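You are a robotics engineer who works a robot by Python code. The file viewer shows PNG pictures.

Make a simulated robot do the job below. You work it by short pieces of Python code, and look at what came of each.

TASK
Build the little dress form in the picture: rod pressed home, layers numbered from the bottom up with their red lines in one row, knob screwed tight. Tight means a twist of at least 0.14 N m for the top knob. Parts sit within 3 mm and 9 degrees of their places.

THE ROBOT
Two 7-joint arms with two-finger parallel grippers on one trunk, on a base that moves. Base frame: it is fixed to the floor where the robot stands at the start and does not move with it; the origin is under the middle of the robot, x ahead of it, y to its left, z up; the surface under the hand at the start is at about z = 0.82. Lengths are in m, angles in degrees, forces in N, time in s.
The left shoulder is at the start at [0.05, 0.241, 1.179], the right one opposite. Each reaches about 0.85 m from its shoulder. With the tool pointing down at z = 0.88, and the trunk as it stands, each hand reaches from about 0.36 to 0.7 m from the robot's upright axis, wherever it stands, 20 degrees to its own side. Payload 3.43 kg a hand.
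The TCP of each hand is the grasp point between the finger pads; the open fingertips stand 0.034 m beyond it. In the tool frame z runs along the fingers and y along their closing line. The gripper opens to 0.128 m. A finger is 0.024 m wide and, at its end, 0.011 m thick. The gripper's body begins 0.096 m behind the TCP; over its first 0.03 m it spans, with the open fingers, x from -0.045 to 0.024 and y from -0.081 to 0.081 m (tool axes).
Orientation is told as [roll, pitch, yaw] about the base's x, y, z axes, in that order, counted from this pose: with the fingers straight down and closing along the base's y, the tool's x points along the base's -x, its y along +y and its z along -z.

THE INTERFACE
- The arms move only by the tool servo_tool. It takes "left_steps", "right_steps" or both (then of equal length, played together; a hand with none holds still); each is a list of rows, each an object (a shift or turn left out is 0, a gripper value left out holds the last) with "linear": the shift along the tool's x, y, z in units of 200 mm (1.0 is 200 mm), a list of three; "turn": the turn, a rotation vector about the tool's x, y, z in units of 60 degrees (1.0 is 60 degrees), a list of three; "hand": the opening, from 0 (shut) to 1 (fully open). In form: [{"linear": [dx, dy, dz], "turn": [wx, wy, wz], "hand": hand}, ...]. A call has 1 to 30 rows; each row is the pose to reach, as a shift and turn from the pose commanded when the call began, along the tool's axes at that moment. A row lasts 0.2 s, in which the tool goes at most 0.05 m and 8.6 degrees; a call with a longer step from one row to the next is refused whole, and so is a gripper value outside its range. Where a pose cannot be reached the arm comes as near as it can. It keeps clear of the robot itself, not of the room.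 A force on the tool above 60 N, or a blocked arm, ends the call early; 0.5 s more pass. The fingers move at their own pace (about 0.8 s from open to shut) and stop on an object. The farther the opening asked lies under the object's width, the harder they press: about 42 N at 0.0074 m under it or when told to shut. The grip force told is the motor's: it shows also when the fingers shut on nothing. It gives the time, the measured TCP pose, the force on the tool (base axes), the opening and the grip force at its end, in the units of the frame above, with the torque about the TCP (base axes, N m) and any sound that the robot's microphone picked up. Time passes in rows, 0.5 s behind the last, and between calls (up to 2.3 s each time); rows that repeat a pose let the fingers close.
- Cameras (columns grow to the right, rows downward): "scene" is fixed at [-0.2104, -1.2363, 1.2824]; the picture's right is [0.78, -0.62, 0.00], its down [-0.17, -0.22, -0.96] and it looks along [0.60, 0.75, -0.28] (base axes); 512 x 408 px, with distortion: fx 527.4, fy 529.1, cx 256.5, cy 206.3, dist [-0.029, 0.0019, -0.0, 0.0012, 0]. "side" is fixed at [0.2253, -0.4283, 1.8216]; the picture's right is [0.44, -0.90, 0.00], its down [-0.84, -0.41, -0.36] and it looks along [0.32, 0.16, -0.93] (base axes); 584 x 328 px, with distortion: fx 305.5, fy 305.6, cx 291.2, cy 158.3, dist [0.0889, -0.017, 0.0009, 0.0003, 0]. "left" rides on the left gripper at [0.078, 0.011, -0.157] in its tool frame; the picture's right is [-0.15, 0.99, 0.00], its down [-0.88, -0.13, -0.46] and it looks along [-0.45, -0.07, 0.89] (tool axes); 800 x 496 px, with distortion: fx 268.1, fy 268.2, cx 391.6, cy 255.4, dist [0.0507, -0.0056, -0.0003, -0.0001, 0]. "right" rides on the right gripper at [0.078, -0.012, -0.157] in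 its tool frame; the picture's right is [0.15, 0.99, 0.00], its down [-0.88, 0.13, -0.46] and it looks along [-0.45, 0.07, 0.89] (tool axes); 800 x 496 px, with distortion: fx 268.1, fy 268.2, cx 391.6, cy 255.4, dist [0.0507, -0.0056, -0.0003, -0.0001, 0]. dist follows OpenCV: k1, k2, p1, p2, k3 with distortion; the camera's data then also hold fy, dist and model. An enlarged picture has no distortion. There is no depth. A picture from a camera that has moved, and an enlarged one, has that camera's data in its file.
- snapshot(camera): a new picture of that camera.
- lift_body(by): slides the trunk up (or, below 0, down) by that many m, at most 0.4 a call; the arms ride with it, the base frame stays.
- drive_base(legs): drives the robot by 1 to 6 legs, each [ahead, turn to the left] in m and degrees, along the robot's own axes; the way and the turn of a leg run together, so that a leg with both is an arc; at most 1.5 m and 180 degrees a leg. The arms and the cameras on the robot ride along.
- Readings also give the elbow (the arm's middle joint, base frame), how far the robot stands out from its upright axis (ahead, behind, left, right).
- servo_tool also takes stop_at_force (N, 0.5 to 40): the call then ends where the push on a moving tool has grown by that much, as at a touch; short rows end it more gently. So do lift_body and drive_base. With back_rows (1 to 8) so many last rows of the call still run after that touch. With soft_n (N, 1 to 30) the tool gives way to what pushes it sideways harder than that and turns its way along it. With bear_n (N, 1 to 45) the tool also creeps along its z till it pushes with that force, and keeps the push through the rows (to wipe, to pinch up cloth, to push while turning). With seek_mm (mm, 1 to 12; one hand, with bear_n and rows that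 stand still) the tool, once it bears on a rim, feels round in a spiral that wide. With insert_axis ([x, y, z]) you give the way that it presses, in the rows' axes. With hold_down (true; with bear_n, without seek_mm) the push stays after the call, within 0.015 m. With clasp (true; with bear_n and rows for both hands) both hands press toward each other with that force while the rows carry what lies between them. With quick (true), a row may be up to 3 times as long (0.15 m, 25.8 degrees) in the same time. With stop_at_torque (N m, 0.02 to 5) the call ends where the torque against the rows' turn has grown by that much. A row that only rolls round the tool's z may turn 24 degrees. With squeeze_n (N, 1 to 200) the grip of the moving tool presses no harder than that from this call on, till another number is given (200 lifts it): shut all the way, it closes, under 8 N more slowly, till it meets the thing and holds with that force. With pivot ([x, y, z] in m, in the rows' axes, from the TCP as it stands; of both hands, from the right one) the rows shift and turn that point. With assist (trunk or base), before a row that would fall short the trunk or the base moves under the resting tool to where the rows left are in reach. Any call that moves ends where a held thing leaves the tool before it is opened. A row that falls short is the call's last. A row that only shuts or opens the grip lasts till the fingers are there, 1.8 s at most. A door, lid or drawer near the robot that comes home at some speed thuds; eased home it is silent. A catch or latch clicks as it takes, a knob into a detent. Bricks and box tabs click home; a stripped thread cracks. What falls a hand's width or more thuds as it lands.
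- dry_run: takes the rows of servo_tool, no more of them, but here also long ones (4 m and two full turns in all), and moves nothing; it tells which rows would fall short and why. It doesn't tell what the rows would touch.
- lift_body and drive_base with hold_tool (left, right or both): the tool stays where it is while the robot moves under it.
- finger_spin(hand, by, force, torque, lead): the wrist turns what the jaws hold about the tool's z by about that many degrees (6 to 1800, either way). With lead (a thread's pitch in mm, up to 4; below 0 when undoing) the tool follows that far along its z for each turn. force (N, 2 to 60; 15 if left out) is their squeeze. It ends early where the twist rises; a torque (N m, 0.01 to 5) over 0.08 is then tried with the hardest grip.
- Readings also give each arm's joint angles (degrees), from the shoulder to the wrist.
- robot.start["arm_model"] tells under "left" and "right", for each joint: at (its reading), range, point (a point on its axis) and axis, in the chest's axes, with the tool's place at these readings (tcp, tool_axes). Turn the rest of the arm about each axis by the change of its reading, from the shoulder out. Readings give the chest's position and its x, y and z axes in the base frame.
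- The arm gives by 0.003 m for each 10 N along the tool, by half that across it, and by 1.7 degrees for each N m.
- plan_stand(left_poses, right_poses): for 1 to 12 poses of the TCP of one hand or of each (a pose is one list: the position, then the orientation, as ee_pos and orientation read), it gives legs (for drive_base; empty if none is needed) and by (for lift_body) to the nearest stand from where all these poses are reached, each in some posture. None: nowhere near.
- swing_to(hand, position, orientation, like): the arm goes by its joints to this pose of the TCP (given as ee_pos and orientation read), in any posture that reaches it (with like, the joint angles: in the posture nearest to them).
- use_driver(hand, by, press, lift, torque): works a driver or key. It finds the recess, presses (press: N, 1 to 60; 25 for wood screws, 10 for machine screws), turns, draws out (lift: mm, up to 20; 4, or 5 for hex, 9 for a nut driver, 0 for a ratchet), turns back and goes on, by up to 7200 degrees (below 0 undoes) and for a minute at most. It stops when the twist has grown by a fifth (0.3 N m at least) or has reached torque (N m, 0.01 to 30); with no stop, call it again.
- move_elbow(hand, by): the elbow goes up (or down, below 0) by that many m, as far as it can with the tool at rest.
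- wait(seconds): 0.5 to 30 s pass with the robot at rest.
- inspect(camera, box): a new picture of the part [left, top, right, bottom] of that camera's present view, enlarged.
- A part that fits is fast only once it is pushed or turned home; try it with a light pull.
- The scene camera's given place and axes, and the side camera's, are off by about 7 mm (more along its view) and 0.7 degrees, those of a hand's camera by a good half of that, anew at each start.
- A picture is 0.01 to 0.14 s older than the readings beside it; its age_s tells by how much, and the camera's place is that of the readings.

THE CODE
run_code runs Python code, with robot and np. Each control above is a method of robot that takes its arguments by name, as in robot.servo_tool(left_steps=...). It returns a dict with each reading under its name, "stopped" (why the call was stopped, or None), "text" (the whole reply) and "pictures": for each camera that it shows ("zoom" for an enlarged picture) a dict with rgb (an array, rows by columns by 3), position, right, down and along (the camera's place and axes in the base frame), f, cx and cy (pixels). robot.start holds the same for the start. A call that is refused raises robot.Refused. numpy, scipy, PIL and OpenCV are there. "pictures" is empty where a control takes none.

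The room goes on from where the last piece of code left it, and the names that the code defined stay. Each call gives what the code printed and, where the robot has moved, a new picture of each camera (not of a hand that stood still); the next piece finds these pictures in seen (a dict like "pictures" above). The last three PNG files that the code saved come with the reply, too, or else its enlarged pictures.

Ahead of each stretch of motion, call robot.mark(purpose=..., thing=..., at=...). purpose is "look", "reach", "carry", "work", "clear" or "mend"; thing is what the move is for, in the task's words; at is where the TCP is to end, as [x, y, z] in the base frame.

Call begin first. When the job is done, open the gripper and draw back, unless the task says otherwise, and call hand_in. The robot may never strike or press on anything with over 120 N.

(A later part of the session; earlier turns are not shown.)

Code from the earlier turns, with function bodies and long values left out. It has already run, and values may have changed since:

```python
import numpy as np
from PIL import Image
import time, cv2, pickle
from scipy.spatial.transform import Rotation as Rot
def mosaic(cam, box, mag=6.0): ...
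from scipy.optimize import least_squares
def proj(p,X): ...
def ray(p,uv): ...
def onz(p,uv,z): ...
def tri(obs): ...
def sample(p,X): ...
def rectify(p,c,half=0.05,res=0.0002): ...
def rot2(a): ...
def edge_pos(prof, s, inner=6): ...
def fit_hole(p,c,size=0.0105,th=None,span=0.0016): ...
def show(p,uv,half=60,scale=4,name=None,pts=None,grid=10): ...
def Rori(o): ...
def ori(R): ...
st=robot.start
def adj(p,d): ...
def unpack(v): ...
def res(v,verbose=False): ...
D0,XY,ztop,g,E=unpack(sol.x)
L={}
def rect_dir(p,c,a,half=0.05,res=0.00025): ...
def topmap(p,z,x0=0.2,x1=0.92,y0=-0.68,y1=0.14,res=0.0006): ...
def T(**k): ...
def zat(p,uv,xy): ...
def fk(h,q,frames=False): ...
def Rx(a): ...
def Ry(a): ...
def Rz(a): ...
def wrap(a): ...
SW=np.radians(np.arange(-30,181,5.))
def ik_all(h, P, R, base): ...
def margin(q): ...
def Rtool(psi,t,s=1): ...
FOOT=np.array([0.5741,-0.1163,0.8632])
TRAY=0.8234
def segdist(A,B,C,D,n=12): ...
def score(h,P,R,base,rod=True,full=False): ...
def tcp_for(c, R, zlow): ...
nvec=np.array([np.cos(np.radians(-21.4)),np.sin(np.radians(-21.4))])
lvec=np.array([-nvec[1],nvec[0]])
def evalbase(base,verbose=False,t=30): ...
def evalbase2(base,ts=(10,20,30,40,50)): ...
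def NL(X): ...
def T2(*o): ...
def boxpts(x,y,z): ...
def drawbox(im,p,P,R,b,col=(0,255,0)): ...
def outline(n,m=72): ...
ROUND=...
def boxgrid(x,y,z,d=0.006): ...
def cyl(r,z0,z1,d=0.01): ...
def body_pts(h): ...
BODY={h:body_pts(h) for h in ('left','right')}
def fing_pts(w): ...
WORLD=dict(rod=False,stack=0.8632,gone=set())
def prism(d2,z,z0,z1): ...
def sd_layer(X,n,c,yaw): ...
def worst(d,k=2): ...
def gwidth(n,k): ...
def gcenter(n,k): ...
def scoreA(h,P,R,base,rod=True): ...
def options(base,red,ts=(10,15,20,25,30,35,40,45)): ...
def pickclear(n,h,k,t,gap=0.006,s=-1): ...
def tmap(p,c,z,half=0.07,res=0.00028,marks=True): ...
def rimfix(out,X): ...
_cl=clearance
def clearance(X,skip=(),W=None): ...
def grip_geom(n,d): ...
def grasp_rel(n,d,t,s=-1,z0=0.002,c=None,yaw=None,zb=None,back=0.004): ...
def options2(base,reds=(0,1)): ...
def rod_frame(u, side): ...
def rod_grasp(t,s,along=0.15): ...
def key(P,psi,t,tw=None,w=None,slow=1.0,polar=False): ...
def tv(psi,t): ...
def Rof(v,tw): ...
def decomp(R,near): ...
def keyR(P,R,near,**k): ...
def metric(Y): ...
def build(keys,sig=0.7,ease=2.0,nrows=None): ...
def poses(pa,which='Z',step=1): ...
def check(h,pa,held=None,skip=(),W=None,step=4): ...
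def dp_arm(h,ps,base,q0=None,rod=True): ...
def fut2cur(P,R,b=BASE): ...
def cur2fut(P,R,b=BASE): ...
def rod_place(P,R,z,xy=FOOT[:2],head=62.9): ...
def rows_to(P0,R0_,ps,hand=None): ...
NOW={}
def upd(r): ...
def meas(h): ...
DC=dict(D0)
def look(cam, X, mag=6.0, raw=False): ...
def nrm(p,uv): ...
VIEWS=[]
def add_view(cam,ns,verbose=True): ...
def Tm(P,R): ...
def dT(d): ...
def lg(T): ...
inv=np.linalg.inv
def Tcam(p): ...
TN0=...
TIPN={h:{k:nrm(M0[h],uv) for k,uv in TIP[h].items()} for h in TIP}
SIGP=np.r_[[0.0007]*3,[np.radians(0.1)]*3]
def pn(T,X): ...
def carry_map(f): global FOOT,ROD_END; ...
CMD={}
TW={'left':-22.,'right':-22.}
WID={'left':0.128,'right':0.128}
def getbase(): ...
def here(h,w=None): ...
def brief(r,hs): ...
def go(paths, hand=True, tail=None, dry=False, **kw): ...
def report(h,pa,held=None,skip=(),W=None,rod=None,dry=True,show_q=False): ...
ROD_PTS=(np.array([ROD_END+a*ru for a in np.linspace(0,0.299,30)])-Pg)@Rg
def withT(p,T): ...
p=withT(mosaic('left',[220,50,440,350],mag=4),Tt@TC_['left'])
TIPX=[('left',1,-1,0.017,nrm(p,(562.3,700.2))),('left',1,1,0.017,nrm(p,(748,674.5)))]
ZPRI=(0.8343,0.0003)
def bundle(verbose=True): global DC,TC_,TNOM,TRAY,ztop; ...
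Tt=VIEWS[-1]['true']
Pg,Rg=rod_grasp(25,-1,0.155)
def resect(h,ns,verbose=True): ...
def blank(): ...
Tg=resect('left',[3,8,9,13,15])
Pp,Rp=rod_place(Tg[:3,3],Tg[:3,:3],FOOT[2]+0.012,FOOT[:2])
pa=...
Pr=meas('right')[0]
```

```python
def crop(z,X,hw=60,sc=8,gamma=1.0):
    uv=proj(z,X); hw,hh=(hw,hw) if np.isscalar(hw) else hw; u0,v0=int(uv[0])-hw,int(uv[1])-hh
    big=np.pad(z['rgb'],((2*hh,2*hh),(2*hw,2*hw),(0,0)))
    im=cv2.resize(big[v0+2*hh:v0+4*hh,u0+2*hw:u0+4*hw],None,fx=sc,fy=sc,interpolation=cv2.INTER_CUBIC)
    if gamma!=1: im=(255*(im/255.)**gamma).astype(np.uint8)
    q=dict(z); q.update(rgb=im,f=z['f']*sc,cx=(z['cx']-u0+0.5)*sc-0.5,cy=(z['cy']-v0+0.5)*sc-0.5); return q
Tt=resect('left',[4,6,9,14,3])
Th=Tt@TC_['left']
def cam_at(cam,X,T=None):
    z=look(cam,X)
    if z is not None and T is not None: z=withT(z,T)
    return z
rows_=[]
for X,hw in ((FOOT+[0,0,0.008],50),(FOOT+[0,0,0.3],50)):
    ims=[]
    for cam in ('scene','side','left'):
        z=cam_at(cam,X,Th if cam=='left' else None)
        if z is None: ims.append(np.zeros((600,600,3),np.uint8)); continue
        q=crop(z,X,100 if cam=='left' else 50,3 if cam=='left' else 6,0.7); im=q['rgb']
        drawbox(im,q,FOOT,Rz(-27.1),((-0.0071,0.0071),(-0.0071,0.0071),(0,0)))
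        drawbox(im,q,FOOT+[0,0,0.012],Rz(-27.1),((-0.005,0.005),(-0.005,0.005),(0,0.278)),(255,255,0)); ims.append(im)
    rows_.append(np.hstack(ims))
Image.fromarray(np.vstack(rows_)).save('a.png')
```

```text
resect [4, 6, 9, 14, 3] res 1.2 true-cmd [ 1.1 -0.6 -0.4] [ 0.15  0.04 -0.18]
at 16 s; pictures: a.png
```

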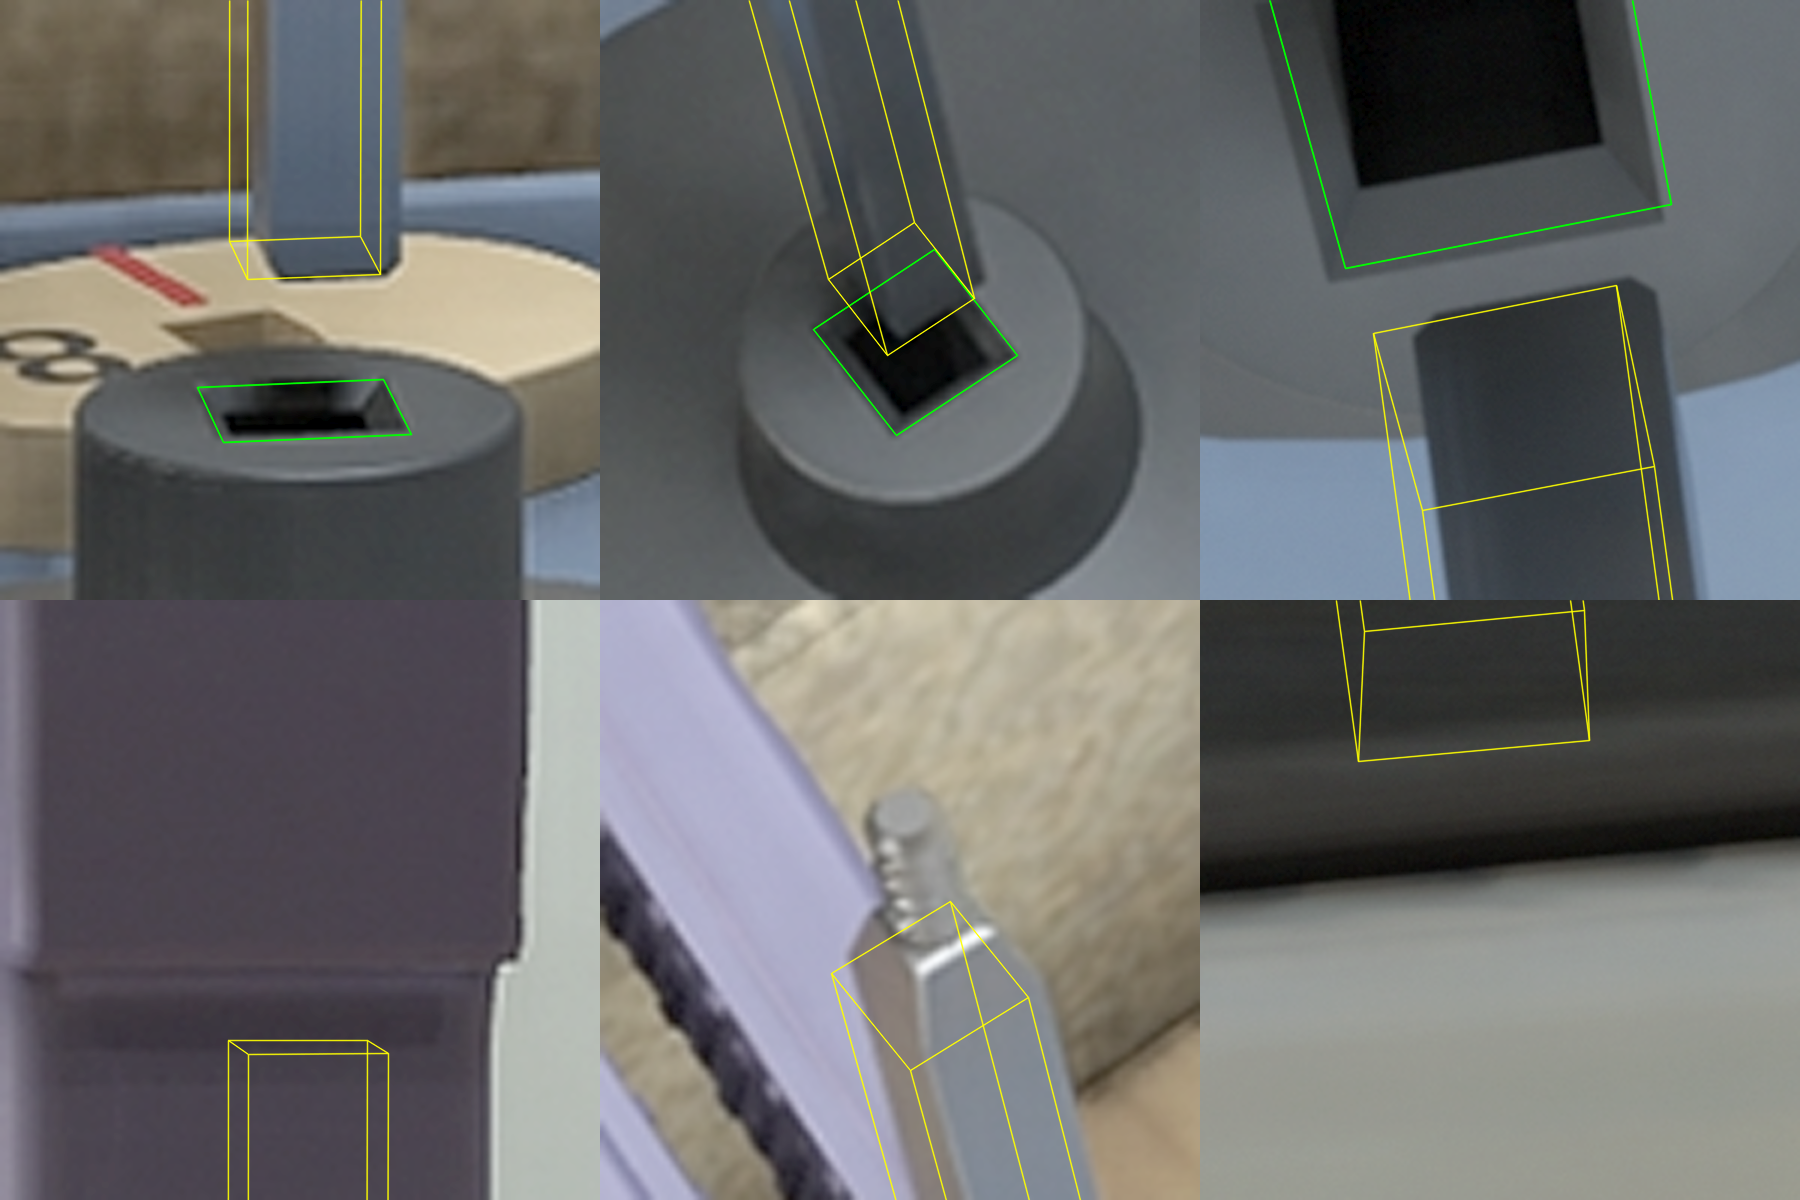

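```python
e1=np.array([np.cos(np.radians(-27.1)),np.sin(np.radians(-27.1)),0]); e2=np.array([-e1[1],e1[0],0]); UP=np.array([0,0,1.])
def line(h,offs,R=None):
    P0,R0_=CMD[h]; R=R0_ if R is None else R; psi,t,tw=decomp(R,TW[h]); v=tv(psi,t)
    Z=np.array([np.r_[P0+o,v,tw,WID[h]] for o in offs]); return dict(Z=Z,Y=np.c_[Z,np.ones(len(Z))],hv=[None]*len(Z))
cor=-0.0019*e1-0.0005*e2; z_hover=CMD['left'][0][2]; PROD=CMD['left'][0]+cor
offs=[cor*0.6-0.003*UP,cor-0.007*UP]+[cor-d*UP for d in np.arange(0.011,0.052,0.004)]
robot.mark(purpose='work',thing='rod',at=(CMD['left'][0]+cor-0.045*UP).tolist())
r=go({'left':line('left',offs)},stop_at_force=10)
print('depth',z_hover-0.012-NOW['left_ee_pos'][2])
```

```text
t 19.6 stopped: stopped in row 13 (left hand): the force on the tool changed by as much as was asked; the commanded pose now lies on the row's line, as far along as the tool got chest z 1.2208
left [ 0.5875 -0.0867  0.9996] err [0. 0. 0.] [0. 0. 0.] F [0.0, 0.0, -0.8] M [-0.15, 0.02, 0.06] w 0.0091 42.4 q [72.4, 59.4, -90.4, 103.7, -34.1, 47.9, 94.5] elbow [0.5606, 0.3659, 1.1666]
  > left joints allow a turn about the tool's z of: [290.0, -110.0]
  > heard: snap
  > stopped in row 13 (left hand): the force on the tool changed by as much as was asked; the commanded pose now lies on the row's line, as far along as the tool got
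depth 0.029541071351112613
at 20 s; pictures: scene, left, side
```

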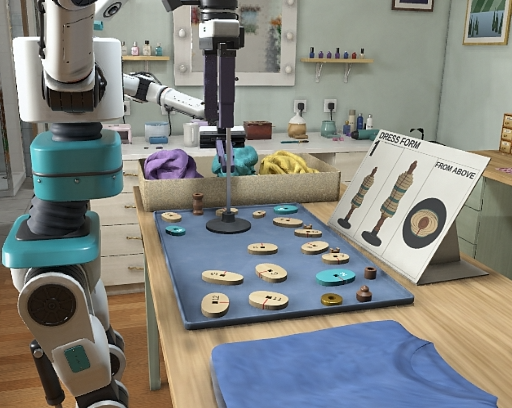

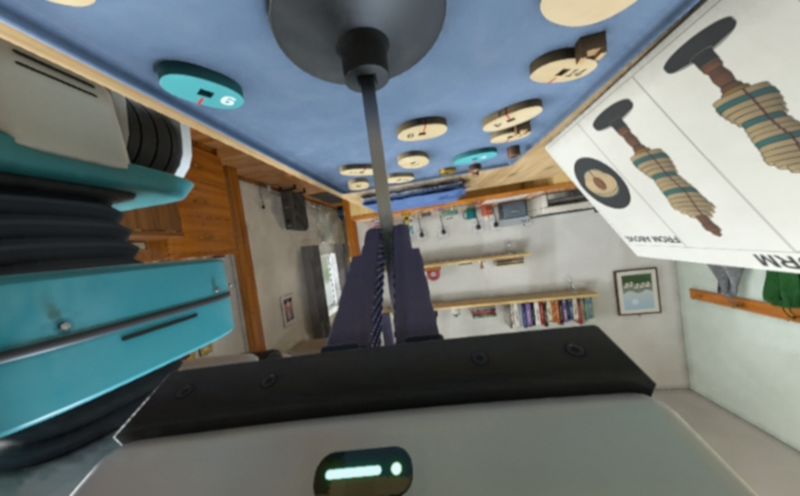

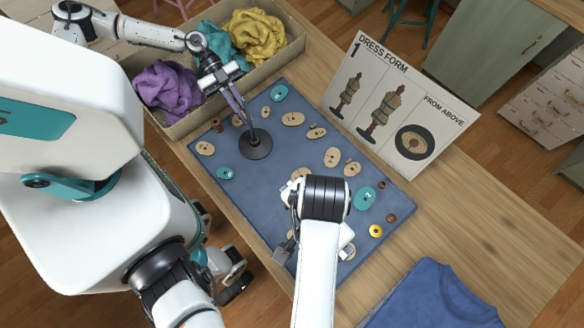

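```python
def rodview(zb,name='a.png',xy=None):
    xy=FOOT[:2] if xy is None else xy
    rows_=[]
    for X in (np.r_[xy,zb+0.287],FOOT):
        ims=[]
        for cam in ('scene','side'):
            q=crop(look(cam,X),X,50,6,0.7); im=q['rgb']
            drawbox(im,q,FOOT,Rz(-27.1),((-0.0071,0.0071),(-0.0071,0.0071),(0,0)))
            drawbox(im,q,np.r_[xy,zb],Rz(-27.1),((-0.005,0.005),(-0.005,0.005),(0,0.278)),(255,255,0))
            th=np.linspace(0,2*np.pi,24)
            for zz,rr in ((0.2992,0.002),(0.285,0.003)):
                for a in proj(q,np.c_[xy[0]+rr*np.cos(th),xy[1]+rr*np.sin(th),zb+zz+0*th]): cv2.circle(im,(int(a[0]),int(a[1])),1,(255,0,0),-1)
            ims.append(im)
        rows_.append(np.hstack(ims))
    Image.fromarray(np.vstack(rows_)).save(name)
rodview(FOOT[2]-0.030); print(FOOT)
```

```text
[ 0.57398919 -0.11580767  0.86313948]
at 20 s; pictures: a.png
```

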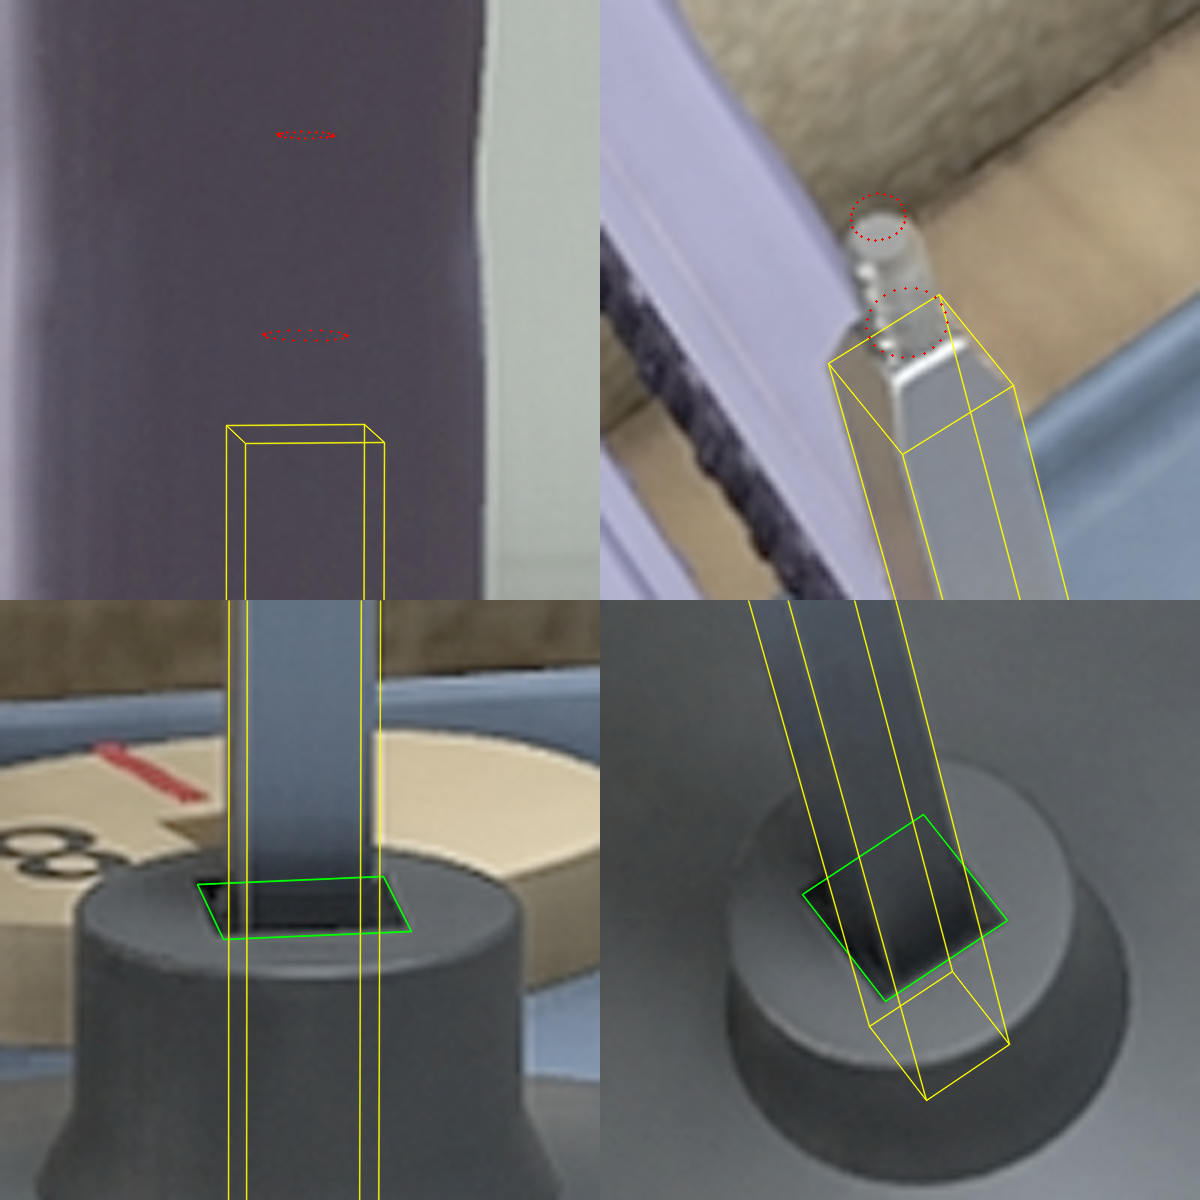

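```python
robot.mark(purpose='work',thing='rod',at=(CMD['left'][0]-0.003*UP).tolist())
r=go({'left':line('left',[-d*UP for d in (0.002,0.004,0.006,0.008,0.010)])},stop_at_force=22)
rodview(FOOT[2]-0.032)
```

```text
t 20.8 stopped: None chest z 1.2213
left [ 0.5875 -0.0865  0.9992] err [0.  0.2 9.6] [-0.8  0.3 -0. ] F [1.5, 0.9, 18.8] M [-0.2, 0.28, 0.01] w 0.0091 42.0 q [71.6, 59.3, -90.0, 103.2, -33.3, 48.0, 93.4] elbow [0.5591, 0.3655, 1.1681]
  > left joints allow a turn about the tool's z of: [290.0, -120.0]
at 21 s; pictures: scene, side, a.png
```

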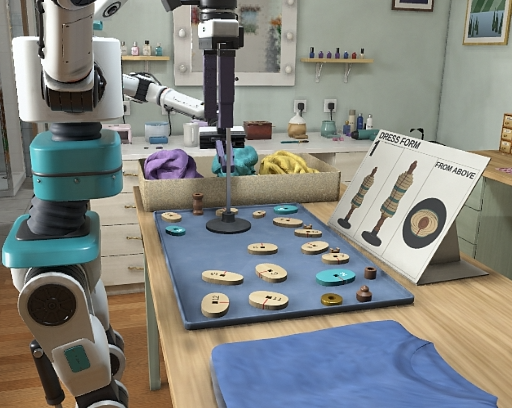

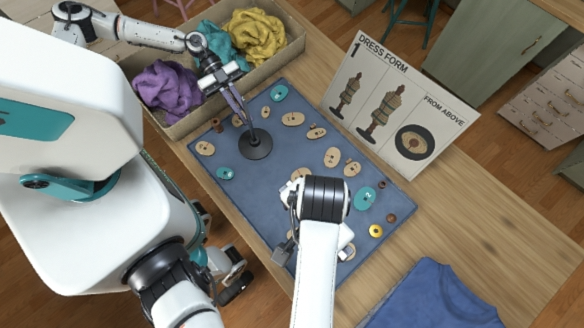

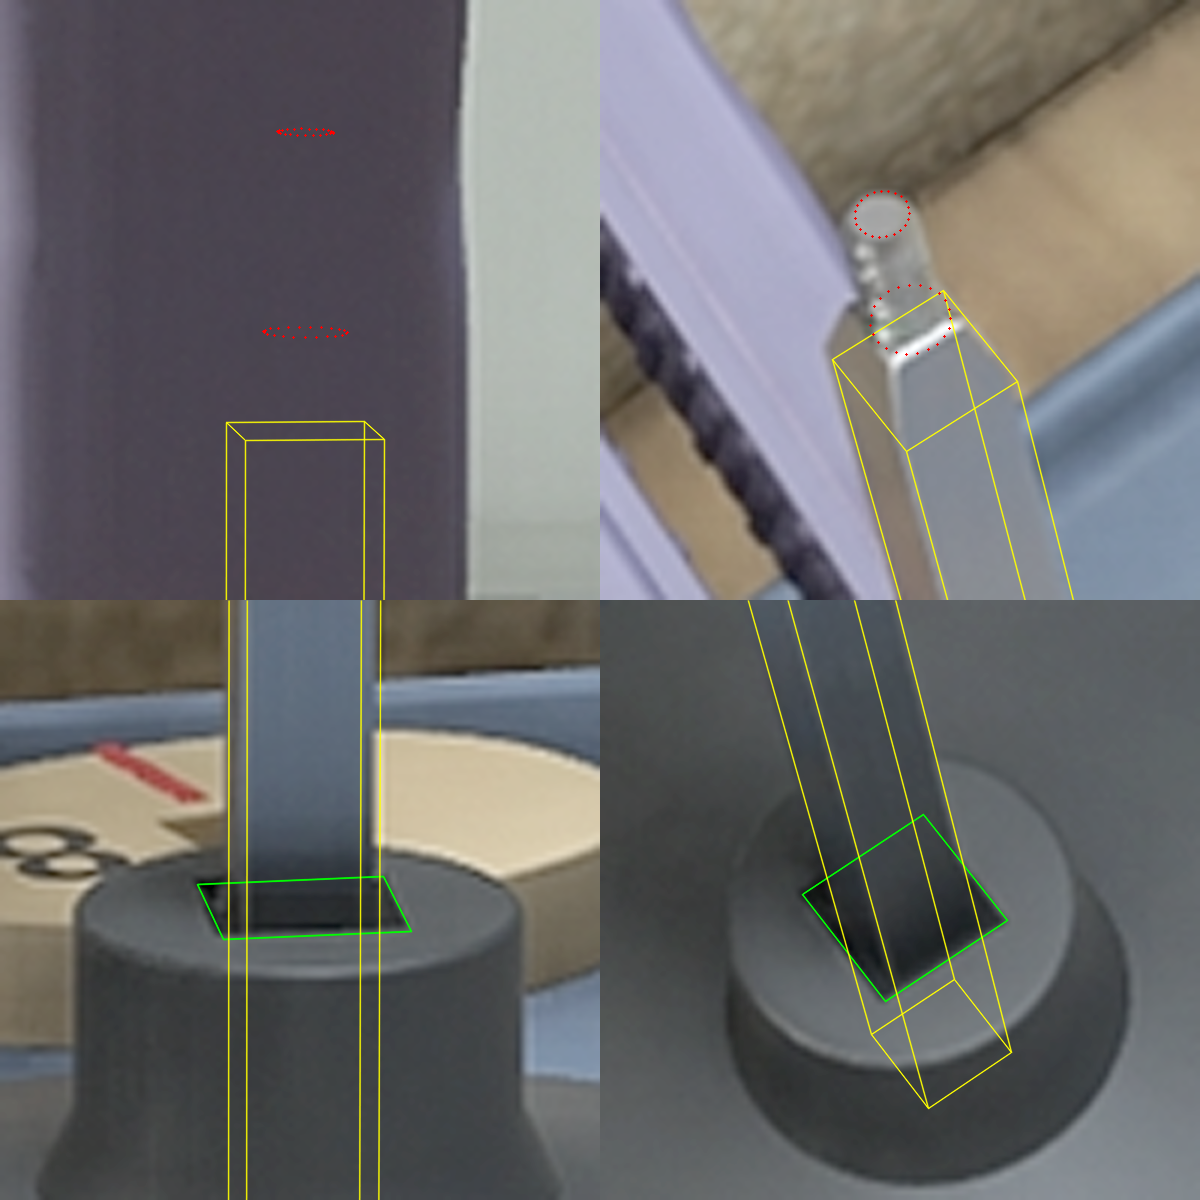

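```python
WORLD['rod']=True; TIPZ=FOOT[2]-0.032+0.2992; WORLD['rodtop']=TIPZ+0.001
def round_grasp(c,zc,psi,t,along=0.018,s=-1,xo=0.0):
    R=Rtool(psi,t,s); return np.r_[c[:2],zc]-R@np.array([xo,0,along]),R
c,rr=ROUND['leg']; print(c)
for t in (35,40):
  for psi in range(-200,21,15):
    P,R=round_grasp(c,c[2]-0.0035,psi,t); m,q=scoreA('left',P,R,getbase())
    X=np.vstack([BODY['left'],fing_pts(0.046)])@R.T+P
    P2,_=round_grasp(FOOT,TIPZ+0.064,psi,t); m2,q2=scoreA('left',P2,R,getbase(),False)
    i=np.searchsorted(np.degrees(SW),90)
    print(t,psi,int(m.max()),int(m[i]),None if q is None else q[i].round(),worst(clearance(X,('leg',)),2),'place',int(m2.max()),int(m2[i]))
```

```text
[0.56776512 0.03017356 0.88313948]
35 -200 28 15 [  75.   37.  -92.   87.  -74.   99. -127.] [('box', 8.6), ('rim', 23.9)] place -2 -11
35 -185 30 21 [  73.   43.  -90.   90.  -71.   94. -117.] [('box', -1.7), ('rim', 23.8)] place 5 -3
35 -170 36 27 [  71.   49.  -88.   94.  -69.   87. -106.] [('box', -6.1), ('rim', 23.7)] place 15 6
35 -155 42 35 [ 68.  56. -86.  99. -69.  80. -95.] [('box', -8.1), ('rim', 23.7)] place 25 16
35 -140 38 38 [ 63.  63. -81. 106. -70.  72. -83.] [('box', -7.0), ('rim', 23.7)] place 34 26
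35 -125 31 31 [ 55.  69. -75. 113. -75.  63. -70.] [('box', -10.5), ('rim', 24.4)] place 40 34
35 -110 23 23 [ 43.  74. -65. 120. -83.  55. -53.] [('box', -8.1), ('rim', 26.3)] place 38 38
35 -95 16 16 [ 28.  77. -52. 128. -96.  48. -32.] [('box', -10.4), ('rim', 23.8)] place 30 30
35 -80 8 8 [  17.   78.  -45.  135. -115.   45.   -5.] [('box', -6.7), ('rim', 23.7)] place 24 24
35 -65 2 2 [  21.   77.  -53.  141. -137.   48.   26.] [('box', -8.0), ('rim', 23.7)] place 20 20
35 -50 -1 -1 [  41.   74.  -78.  146. -155.   58.   55.] [('box', -5.4), ('rim', 23.7)] place 19 19
35 -35 -3 -3 [  60.   65. -101.  148. -164.   74.   81.] [('box', 0.0), ('rim', 23.8)] place 20 13
35 -20 -2 -2 [  70.   53. -111.  147. -162.   89.  104.] [('box', 9.7), ('rim', 23.8)] place 24 2
35 -5 0 0 [  74.   42. -113.  143. -153.  101.  124.] [('box', 11.0), ('rim', 23.7)] place 22 -6
35 10 6 6 [  76.   33. -111.  138. -142.  108.  140.] [('box', 10.8), ('rim', 23.7)] place 14 -13
40 -200 25 11 [  74.   35.  -92.   81.  -71.  103. -130.] [('box', 8.4), ('rim', 23.9)] place -7 -15
40 -185 29 17 [  72.   41.  -90.   84.  -68.   97. -120.] [('box', -2.7), ('rim', 23.7)] place 2 -5
40 -170 34 25 [  70.   48.  -88.   89.  -65.   90. -110.] [('box', -8.5), ('rim', 23.7)] place 13 5
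40 -155 39 33 [  66.   55.  -85.   95.  -64.   82. -100.] [('box', -10.3), ('rim', 23.7)] place 25 16
40 -140 42 42 [ 60.  62. -79. 102. -65.  73. -89.] [('box', -16.0), ('rim', 23.7)] place 34 28
40 -125 34 34 [ 50.  69. -71. 110. -69.  63. -76.] [('box', -16.0), ('rim', 24.9)] place 43 38
40 -110 25 25 [ 34.  74. -57. 118. -77.  53. -61.] [('box', -16.0), ('rim', 27.2)] place 36 36
40 -95 17 17 [ 13.  77. -39. 126. -91.  45. -40.] [('box', -16.0), ('rim', 24.1)] place 27 27
40 -80 9 9 [  -3.   77.  -27.  134. -113.   39.  -12.] [('box', -14.5), ('rim', 23.7)] place 20 20
40 -65 2 2 [  -3.   77.  -33.  141. -141.   42.   23.] [('box', -10.1), ('rim', 23.7)] place 16 16
40 -50 -2 -2 [  23.   76.  -65.  146. -165.   53.   56.] [('box', -7.1), ('rim', 23.7)] place 14 14
40 -35 -9 -11 [  55.   67. -101.  148. -175.   73.   84.] [('box', -0.8), ('rim', 23.8)] place 15 13
40 -20 -3 -8 [  69.   52. -116.  147. -172.   92.  108.] [('box', 9.8), ('rim', 23.9)] place 20 0
40 -5 0 0 [  73.   38. -117.  143. -160.  105.  128.] [('box', 11.5), ('rim', 23.8)] place 20 -9
40 10 6 2 [  75.   29. -115.  137. -146.  112.  144.] [('box', 10.6), ('rim', 23.7)] place 11 -17
at 21 s; pictures: none, as the robot has not moved
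```

```python
def hv_step(pa,marks):
    # marks: list of (row index, opening); opening set in one step from that row
    hv=[None]*len(pa['Z'])
    for i,w in marks: hv[i]=w/0.128
    pa['hv']=hv; return pa
def join(*pas):
    return dict(Z=np.vstack([p['Z'] for p in pas]),Y=np.vstack([p['Y'] for p in pas]),hv=sum([list(p.get('hv') or [None]*len(p['Z'])) for p in pas],[]))
c,rr=ROUND['leg']; PL,RL=round_grasp(c,c[2]-0.004,-135,32,0.024,s=1)
P0,R0c=CMD['left']; P1=P0+0.0096*UP
a=line('left',[0.006*UP,0.0096*UP,0.0096*UP,0.0096*UP]); a['hv']=[None,0.048/0.128,None,None]; a['Y']=a['Y'][-1:]; a['Y'][:,6]=0.048
b=build([keyR(P1,R0c,243,w=0.048),keyR(P1-0.06*R0c[:,2],R0c,243),keyR(PL-0.07*RL[:,2],RL,225),keyR(PL-0.03*RL[:,2],RL,225,slow=1.5)])
pa=join(a,b); report('left',pa,skip=('leg',),show_q=True)
print(worst(clearance(np.vstack([BODY['left'],fing_pts(0.048)])@RL.T+PL,('leg',)),3))
robot.mark(purpose='reach',thing='turned leg',at=PL.tolist())
r=go({'left':pa})
```

```text
rows 13 margin 34 [('box', -3.3), ('rod', 15.6), ('rim', 53.9), (8, 58.2)]
[[ 85.  60.  59. -75. 104. -43.  52. 101.]
 [ 85.  60.  60. -74. 104. -43.  54. 101.]
 [ 85.  62.  68. -69. 106. -58.  72. 103.]
 [ 80.  49.  64. -58. 110. -77.  81. 105.]]
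every row is in reach
[('box', -2.3), ('rim', 28.3), (8, 33.6)]
t 23.8 stopped: None chest z 1.2214
left [0.5886 0.0501 0.9234] err [ 0.6 -0.3 -1.5] [ 0.1 -0.1  0. ] F [-0.5, 0.5, 0.0] M [0.01, 0.0, -0.02] w 0.048 0.0 q [80.5, 67.1, -96.5, 109.8, -66.7, 67.7, 101.3] elbow [0.539, 0.3951, 1.1959]
  > left joints allow a turn about the tool's z of: [270.0, -70.0]
at 24 s; pictures: scene, left, side
```

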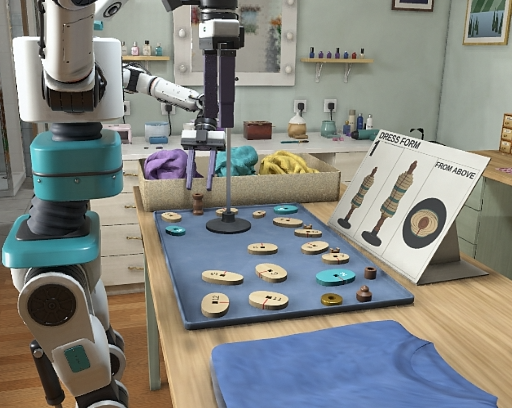

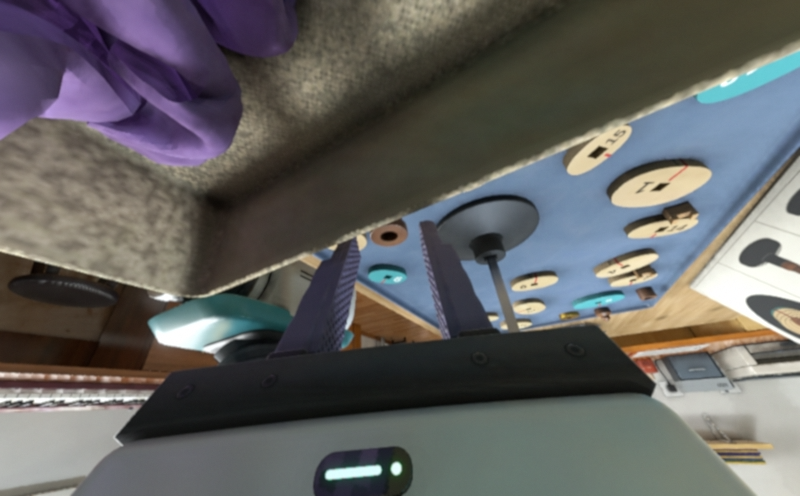

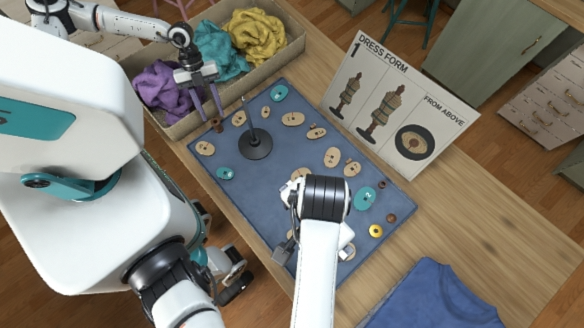

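```python
def diffpic(cam):
    a=st['pictures'][cam]['rgb'].astype(float); b=robot.snapshot(camera=cam)['pictures'][cam]['rgb'].astype(float); return a,b
Tt=resect('left',[1,9,6,4,14])
for nm,X in (('body',BODY['left']),('fing',fing_pts(0.048))):
    Xw=X@RL.T+PL; La=Xw[:,:2]@lvec; N=Xw[:,:2]@nvec
    d1=prism(np.maximum(0.285-La,0.37-N),Xw[:,2],0,0.925); d2=prism(np.maximum(0.33-La,0.4-N),Xw[:,2],0,0.96)
    print(nm,'wall',d1.min().round(4),NL(Xw[d1.argmin()]),'cloth',d2.min().round(4),NL(Xw[d2.argmin()]))
ph=withT(mosaic('left',[150,20,790,310],mag=2.5),Tt@TC_['left'])
A2=adj(mosaic('scene',[135,110,345,215],mag=6),DC['scene']); B2=adj(mosaic('side',[110,20,300,150],mag=6),DC['side'])
def W3(n,l,z): return np.r_[n*nvec+l*lvec,z]
for q,nm in ((ph,'a.png'),(A2,'b.png'),(B2,'c.png')):
    im=q['rgb'].copy()
    for n in np.arange(0.38,0.9,0.02):
        a=proj(q,W3(n,0.2955,0.9211)); cv2.circle(im,(int(a[0]),int(a[1])),2,(255,0,0),-1)
    Image.fromarray(im).save(nm)
```

```text
resect [1, 9, 6, 4, 14] res 1.3 true-cmd [ 0.6  0.3 -1.2] [ 0.11 -0.13  0.17]
body wall 0.0432 [0.4907 0.3386 0.9682] cloth 0.0082 [0.4907 0.3386 0.9682]
fing wall -0.0023 [0.4956 0.2873 0.9168] cloth 0.0156 [0.5086 0.317  0.9687]
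at 24 s; pictures: a.png, b.png, c.png
```

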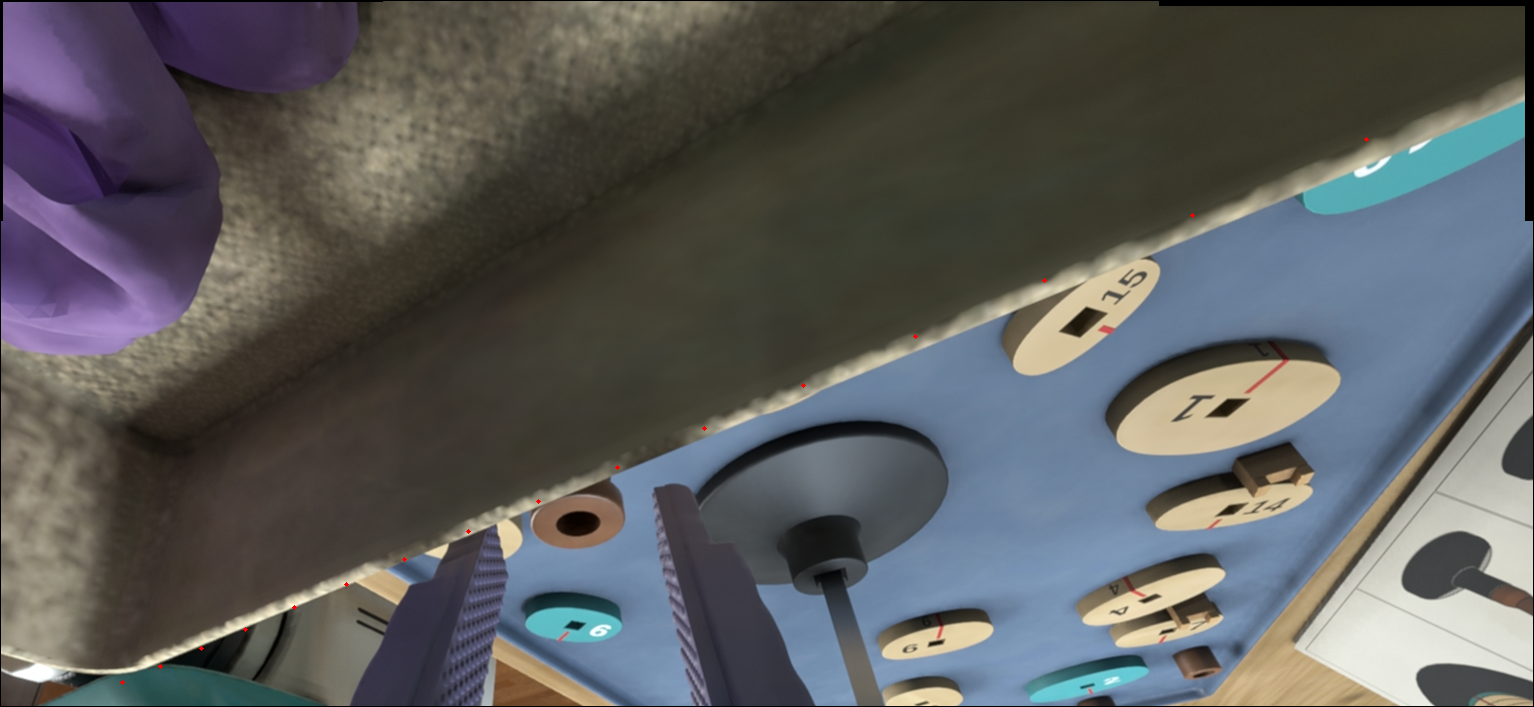

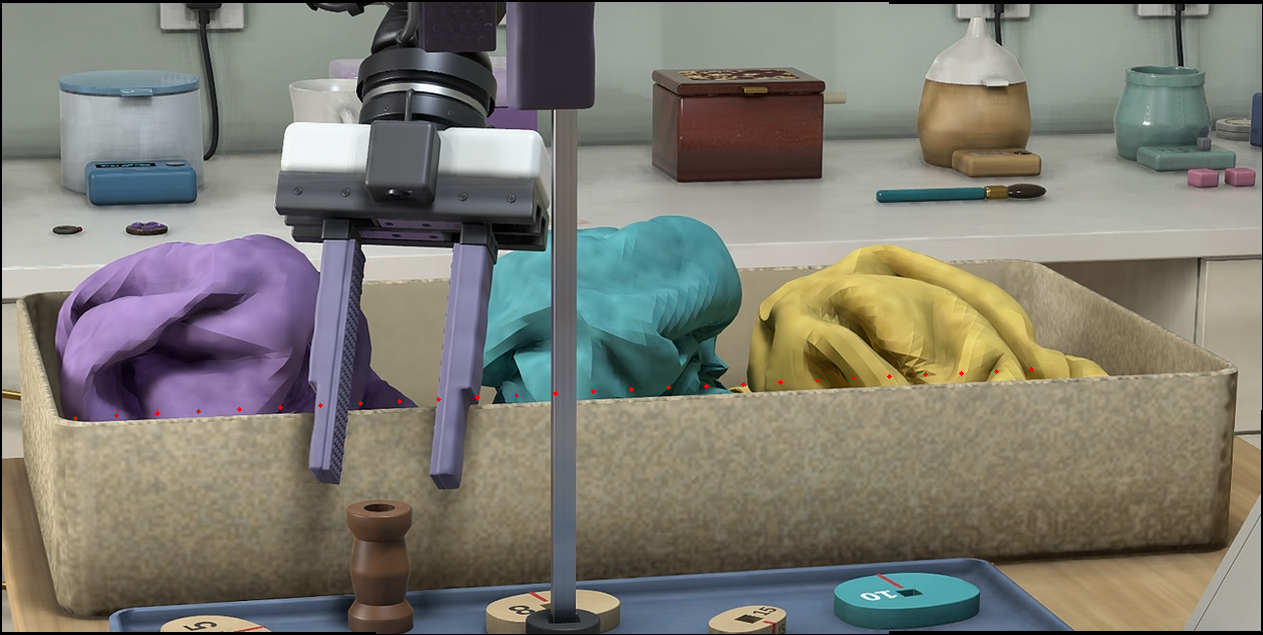

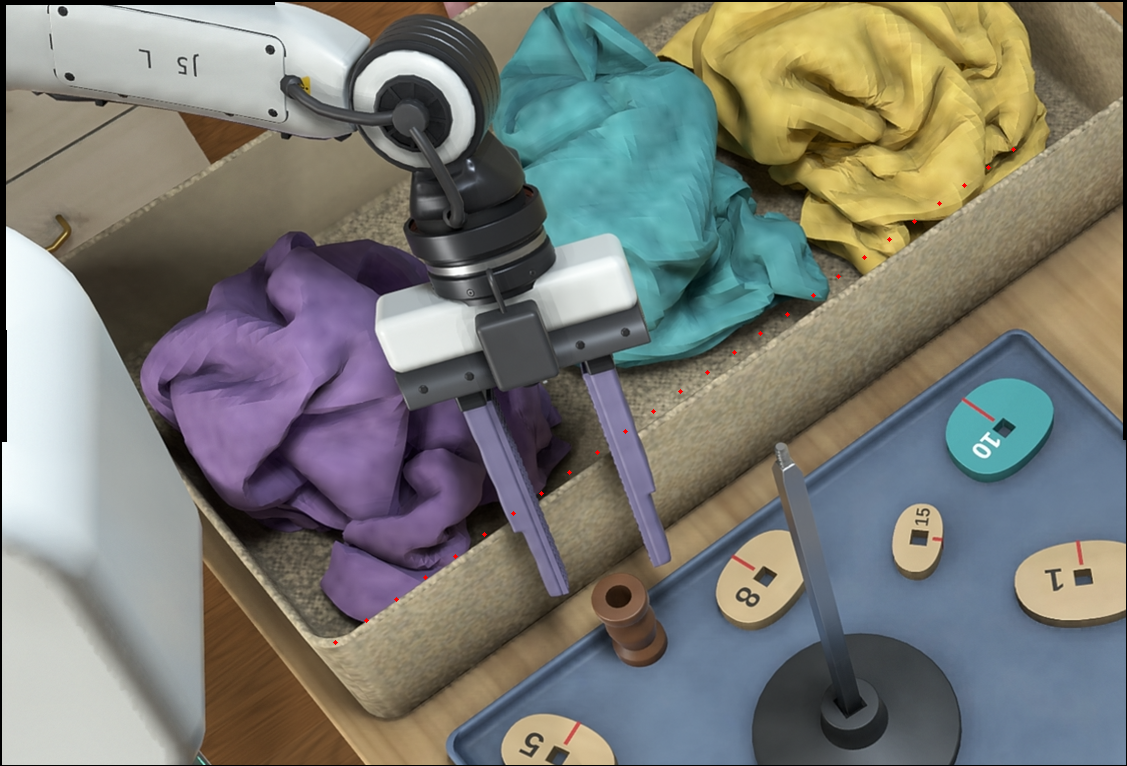

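```python
pts={'h':(ph,[(300,609),(700,440),(1000,316),(1300,194),(1500,111)]),'s':(A2,[(100,423),(400,410),(500,405),(800,391),(1200,372)]),'b':(B2,[(370,623),(480,549),(700,400),(1000,190)])}
def rs(x):
    r=[]
    for q,uv in pts.values():
        a,b=proj(q,W3(0.5,x[0],x[2])),proj(q,W3(0.62,x[0]+0.12*x[1],x[2])); d=(b-a)/np.linalg.norm(b-a)
        r+=[np.cross(d,np.array(u)-a)*np.linalg.norm(W3(0.55,0.29,0.92)-q['position'])/q['f']*1000 for u in uv]
    return r
s=least_squares(rs,[0.29,0,0.92],x_scale=1e-3); print(s.x,np.round(s.fun,1)); WALL=s.x
def boxd(X):
    N=X[:,:2]@nvec; La=X[:,:2]@lvec; z=X[:,2]; w=WALL[0]+WALL[1]*(N-0.5)-0.001
    return np.minimum(prism(np.maximum(w-La,0.37-N),z,0,WALL[2]+0.001),prism(np.maximum(0.37-La,0.4-N),z,0,0.955))
def clearance(X,skip=(),W=None):
    o=rimfix(_cl(X,skip,W),X); o['box']=boxd(X).min(); return o
print('path just run',worst(check('left',pa,skip=('leg',)),3))
for w in (0.048,0.04): print(w,worst(clearance(np.vstack([BODY['left'],fing_pts(w)])@RL.T+PL,('leg',)),3))
def fit_circle(p,c,r,span=0.0012,arc=(0,360),outside=True):
    c=np.array(c,float); aa=np.radians(np.linspace(arc[0],arc[1],48,endpoint=False)); nn=np.stack([np.cos(aa),np.sin(aa),0*aa],1)
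    for it in range(3):
        s=r+np.linspace(span,-span,41)*(1 if outside else -1); e,st_=edge_pos(sample(p,c+s[None,:,None]*nn[:,None,:]),s); ok=np.isfinite(e)
        f=least_squares(lambda q:(q[0]+nn[ok,0]*q[1]+nn[ok,1]*q[2]-e[ok])/0.0001,[r,0,0],loss='cauchy',x_scale=1e-3); x=f.x
        r=x[0]; c[:2]+=x[1:]
    return c,r,np.median(np.abs(f.fun))*0.1
for cam in ('left','side'):
    z=cam_at(cam,ROUND['leg'][0],Tt@TC_['left'] if cam=='left' else None); print(cam,fit_circle(z,ROUND['leg'][0],0.0073))
print(ROUND['leg'][0]); blank()
```

```text
[ 0.29135369 -0.02914432  0.91794816] [ 1.1 -0.2 -0.5 -0.5 -0.8 -0.3 -0.1 -0.4 -0.7 -1.3 -0.8  0.3  1.9  0.8]
path just run [('box', 2.2), ('rod', 15.6), ('rim', 53.9)]
0.048 [('box', 3.2), ('rim', 28.3), (8, 33.6)]
0.04 [('box', 4.5), ('rim', 28.3), (8, 35.4)]
left (array([0.56724199, 0.03010037, 0.88313948]), np.float64(0.007456968316022617), np.float64(0.032139788934474646))
side (array([0.56793919, 0.03065423, 0.88313948]), np.float64(0.007467878112176661), np.float64(0.0545492140893054))
[0.56776512 0.03017356 0.88313948]
at 24 s; pictures: none, as the robot has not moved
```

```python
def sync(h,T): CMD[h]=(T[:3,3].copy(),T[:3,:3].copy())
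sync('left',Tt); ROUND['leg']=(np.array([0.5674,0.0302,0.8831]),0.015); c=ROUND['leg'][0]
PL,RL=round_grasp(c,c[2]-0.004,-133,32,0.024,s=1)
pa=hv_step(build([here('left',0.04),keyR(PL,RL,227,slow=3)]),[(0,0.04)]); print(worst(check('left',pa,skip=('leg',)),2))
robot.mark(purpose='reach',thing='turned leg',at=PL.tolist())
r=go({'left':pa},tail={'left':[None,0,0]},squeeze_n=16)
```

```text
[('box', 2.6), ('rim', 28.3)]
t 26.4 stopped: None chest z 1.2167
left [0.5746 0.0384 0.9016] err [-1.5 -1.1  2.1] [ 0.4  0.2 -0.5] F [-0.5, -0.8, -0.2] M [0.01, 0.03, 0.02] w 0.0285 14.9 q [81.7, 65.4, -102.0, 111.2, -68.2, 62.1, 104.1] elbow [0.5466, 0.3903, 1.1908]
  > left joints allow a turn about the tool's z of: [280.0, -70.0]
at 26 s; pictures: scene, left, side
```

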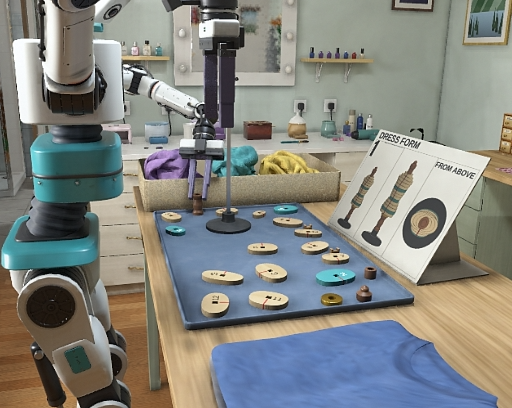

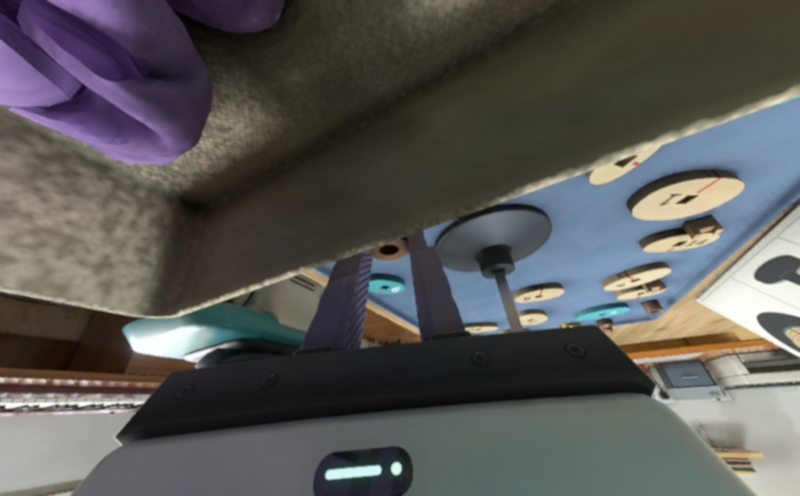

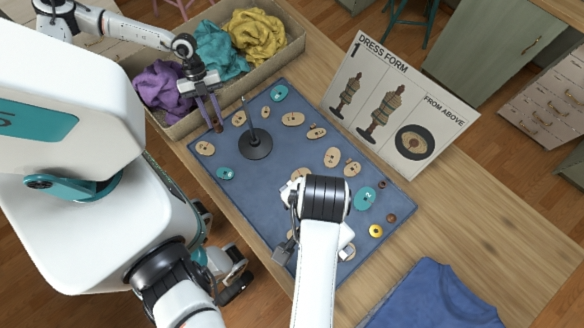

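```python
def disc_grasp(c,psi,t,z0=0.0018,back=0.0025,s=-1,zb=None):
    R=Rtool(psi,t,s); tt=np.radians(t); u=-back-(0.034*np.sin(tt)-0.012*np.cos(tt)); zb=TRAY if zb is None else zb
    return np.r_[c[:2]+rot2(np.radians(psi))@[u,0],zb+z0+0.034*np.cos(tt)+0.012*np.sin(tt)],R
def cylpts(c,r,z0,z1): th=np.linspace(0,2*np.pi,16,endpoint=False); return np.array([[c[0]+r*np.cos(a),c[1]+r*np.sin(a),z] for a in th for z in np.linspace(z0,z1,4)])
def gate(h,pa,held=None,skip=(),W=None,need=0.004,show_q=False,ok=()):
    m,qs=dp_arm(h,poses(pa),getbase(),np.array(NOW[h+'_joint angles']),WORLD['rod']); cl=check(h,pa,held,skip,W)
    d=go({h:pa},dry=True) if len(pa['Z'])<=30 else 'too many rows'
    print(h,'rows',len(pa['Z']),'margin',round(float(m)),worst(cl,4),d)
    if show_q and qs is not None: print(qs[::4].round())
    return d=='every row is in reach' and all(v>(0.001 if k=='tray' else need) or k in ok for k,v in cl.items())
Tl=resect('left',[1,9,6,4,14]); sync('left',Tl); WORLD['gone']|={'leg'}
P0,R0c=CMD['left']; c=ROUND['leg'][0]; HELD=(cylpts(c,0.015,TRAY,c[2])-P0)@R0c
Dz=Rz(13); Rh=Dz@R0c; Ph=np.r_[FOOT[:2],TIPZ+0.007]+Dz@(P0-np.r_[c[:2],TRAY])
paL=build([here('left',0.03),keyR(P0+[0,0,0.2],R0c,227),keyR(Ph+[0.0,0.07,0.025],Rh,240),keyR(Ph+[0,0,0.025],Rh,240),keyR(Ph,Rh,240,slow=2.5)]); paL['hv']=[None]*len(paL['Z'])
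okL=gate('left',paL,HELD,ok=('box',))
PW,RW=disc_grasp(ROUND['washer'][0],66,35)
paR=hv_step(build([here('right'),keyR(PW+[0,0,0.1],RW,-114,w=0.058),keyR(PW+[0,0,0.04],RW,-114,slow=1.5)]),[(5,0.058)])
okR=gate('right',paR,show_q=True)
print(worst(clearance(np.vstack([BODY['right'],fing_pts(0.058)])@RW.T+PW,('washer',)),3))
q=crop(look('scene',c),c-[0,0,0.02],110,4,0.7); Image.fromarray(q['rgb']).save('a.png')
```

```text
resect [1, 6, 4, 14] res 0.9 true-cmd [-0.7 -0.4  0.1] [ 0.45  0.19 -0.37]
left rows 13 margin 28 [('held-rim', -1.0), ('box', 6.3), ('held-rod', 10.0), ('rim', 28.6)] every row is in reach
right rows 16 margin -50 [('knob', 16.8), ('washer', 33.8), ('rim', 41.6), ('tray', 41.8)] right hand would fall short: row 14, 15, 16 (row 14: joint 1 at its end (1 is at the shoulder); short by 0.015 m and 1.0 degrees; another posture of the arm reaches the last pose; with assist the robot looks for a place from which the rows are in reach)
[[ 110.    0.  123.   26.  119.  -48.   92. -140.]
 [ 110.   -8.  118.   14.  110.  -52.   81. -127.]
 [ 115.  -32.  115.   20.   91.  -45.   73. -118.]
 [ 150.  -63.  132.   11.   57.   -2.   74. -125.]]
[('tray', 1.8), ('knob', 9.0), ('rim', 18.1)]
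at 26 s; pictures: scene, side, a.png
```

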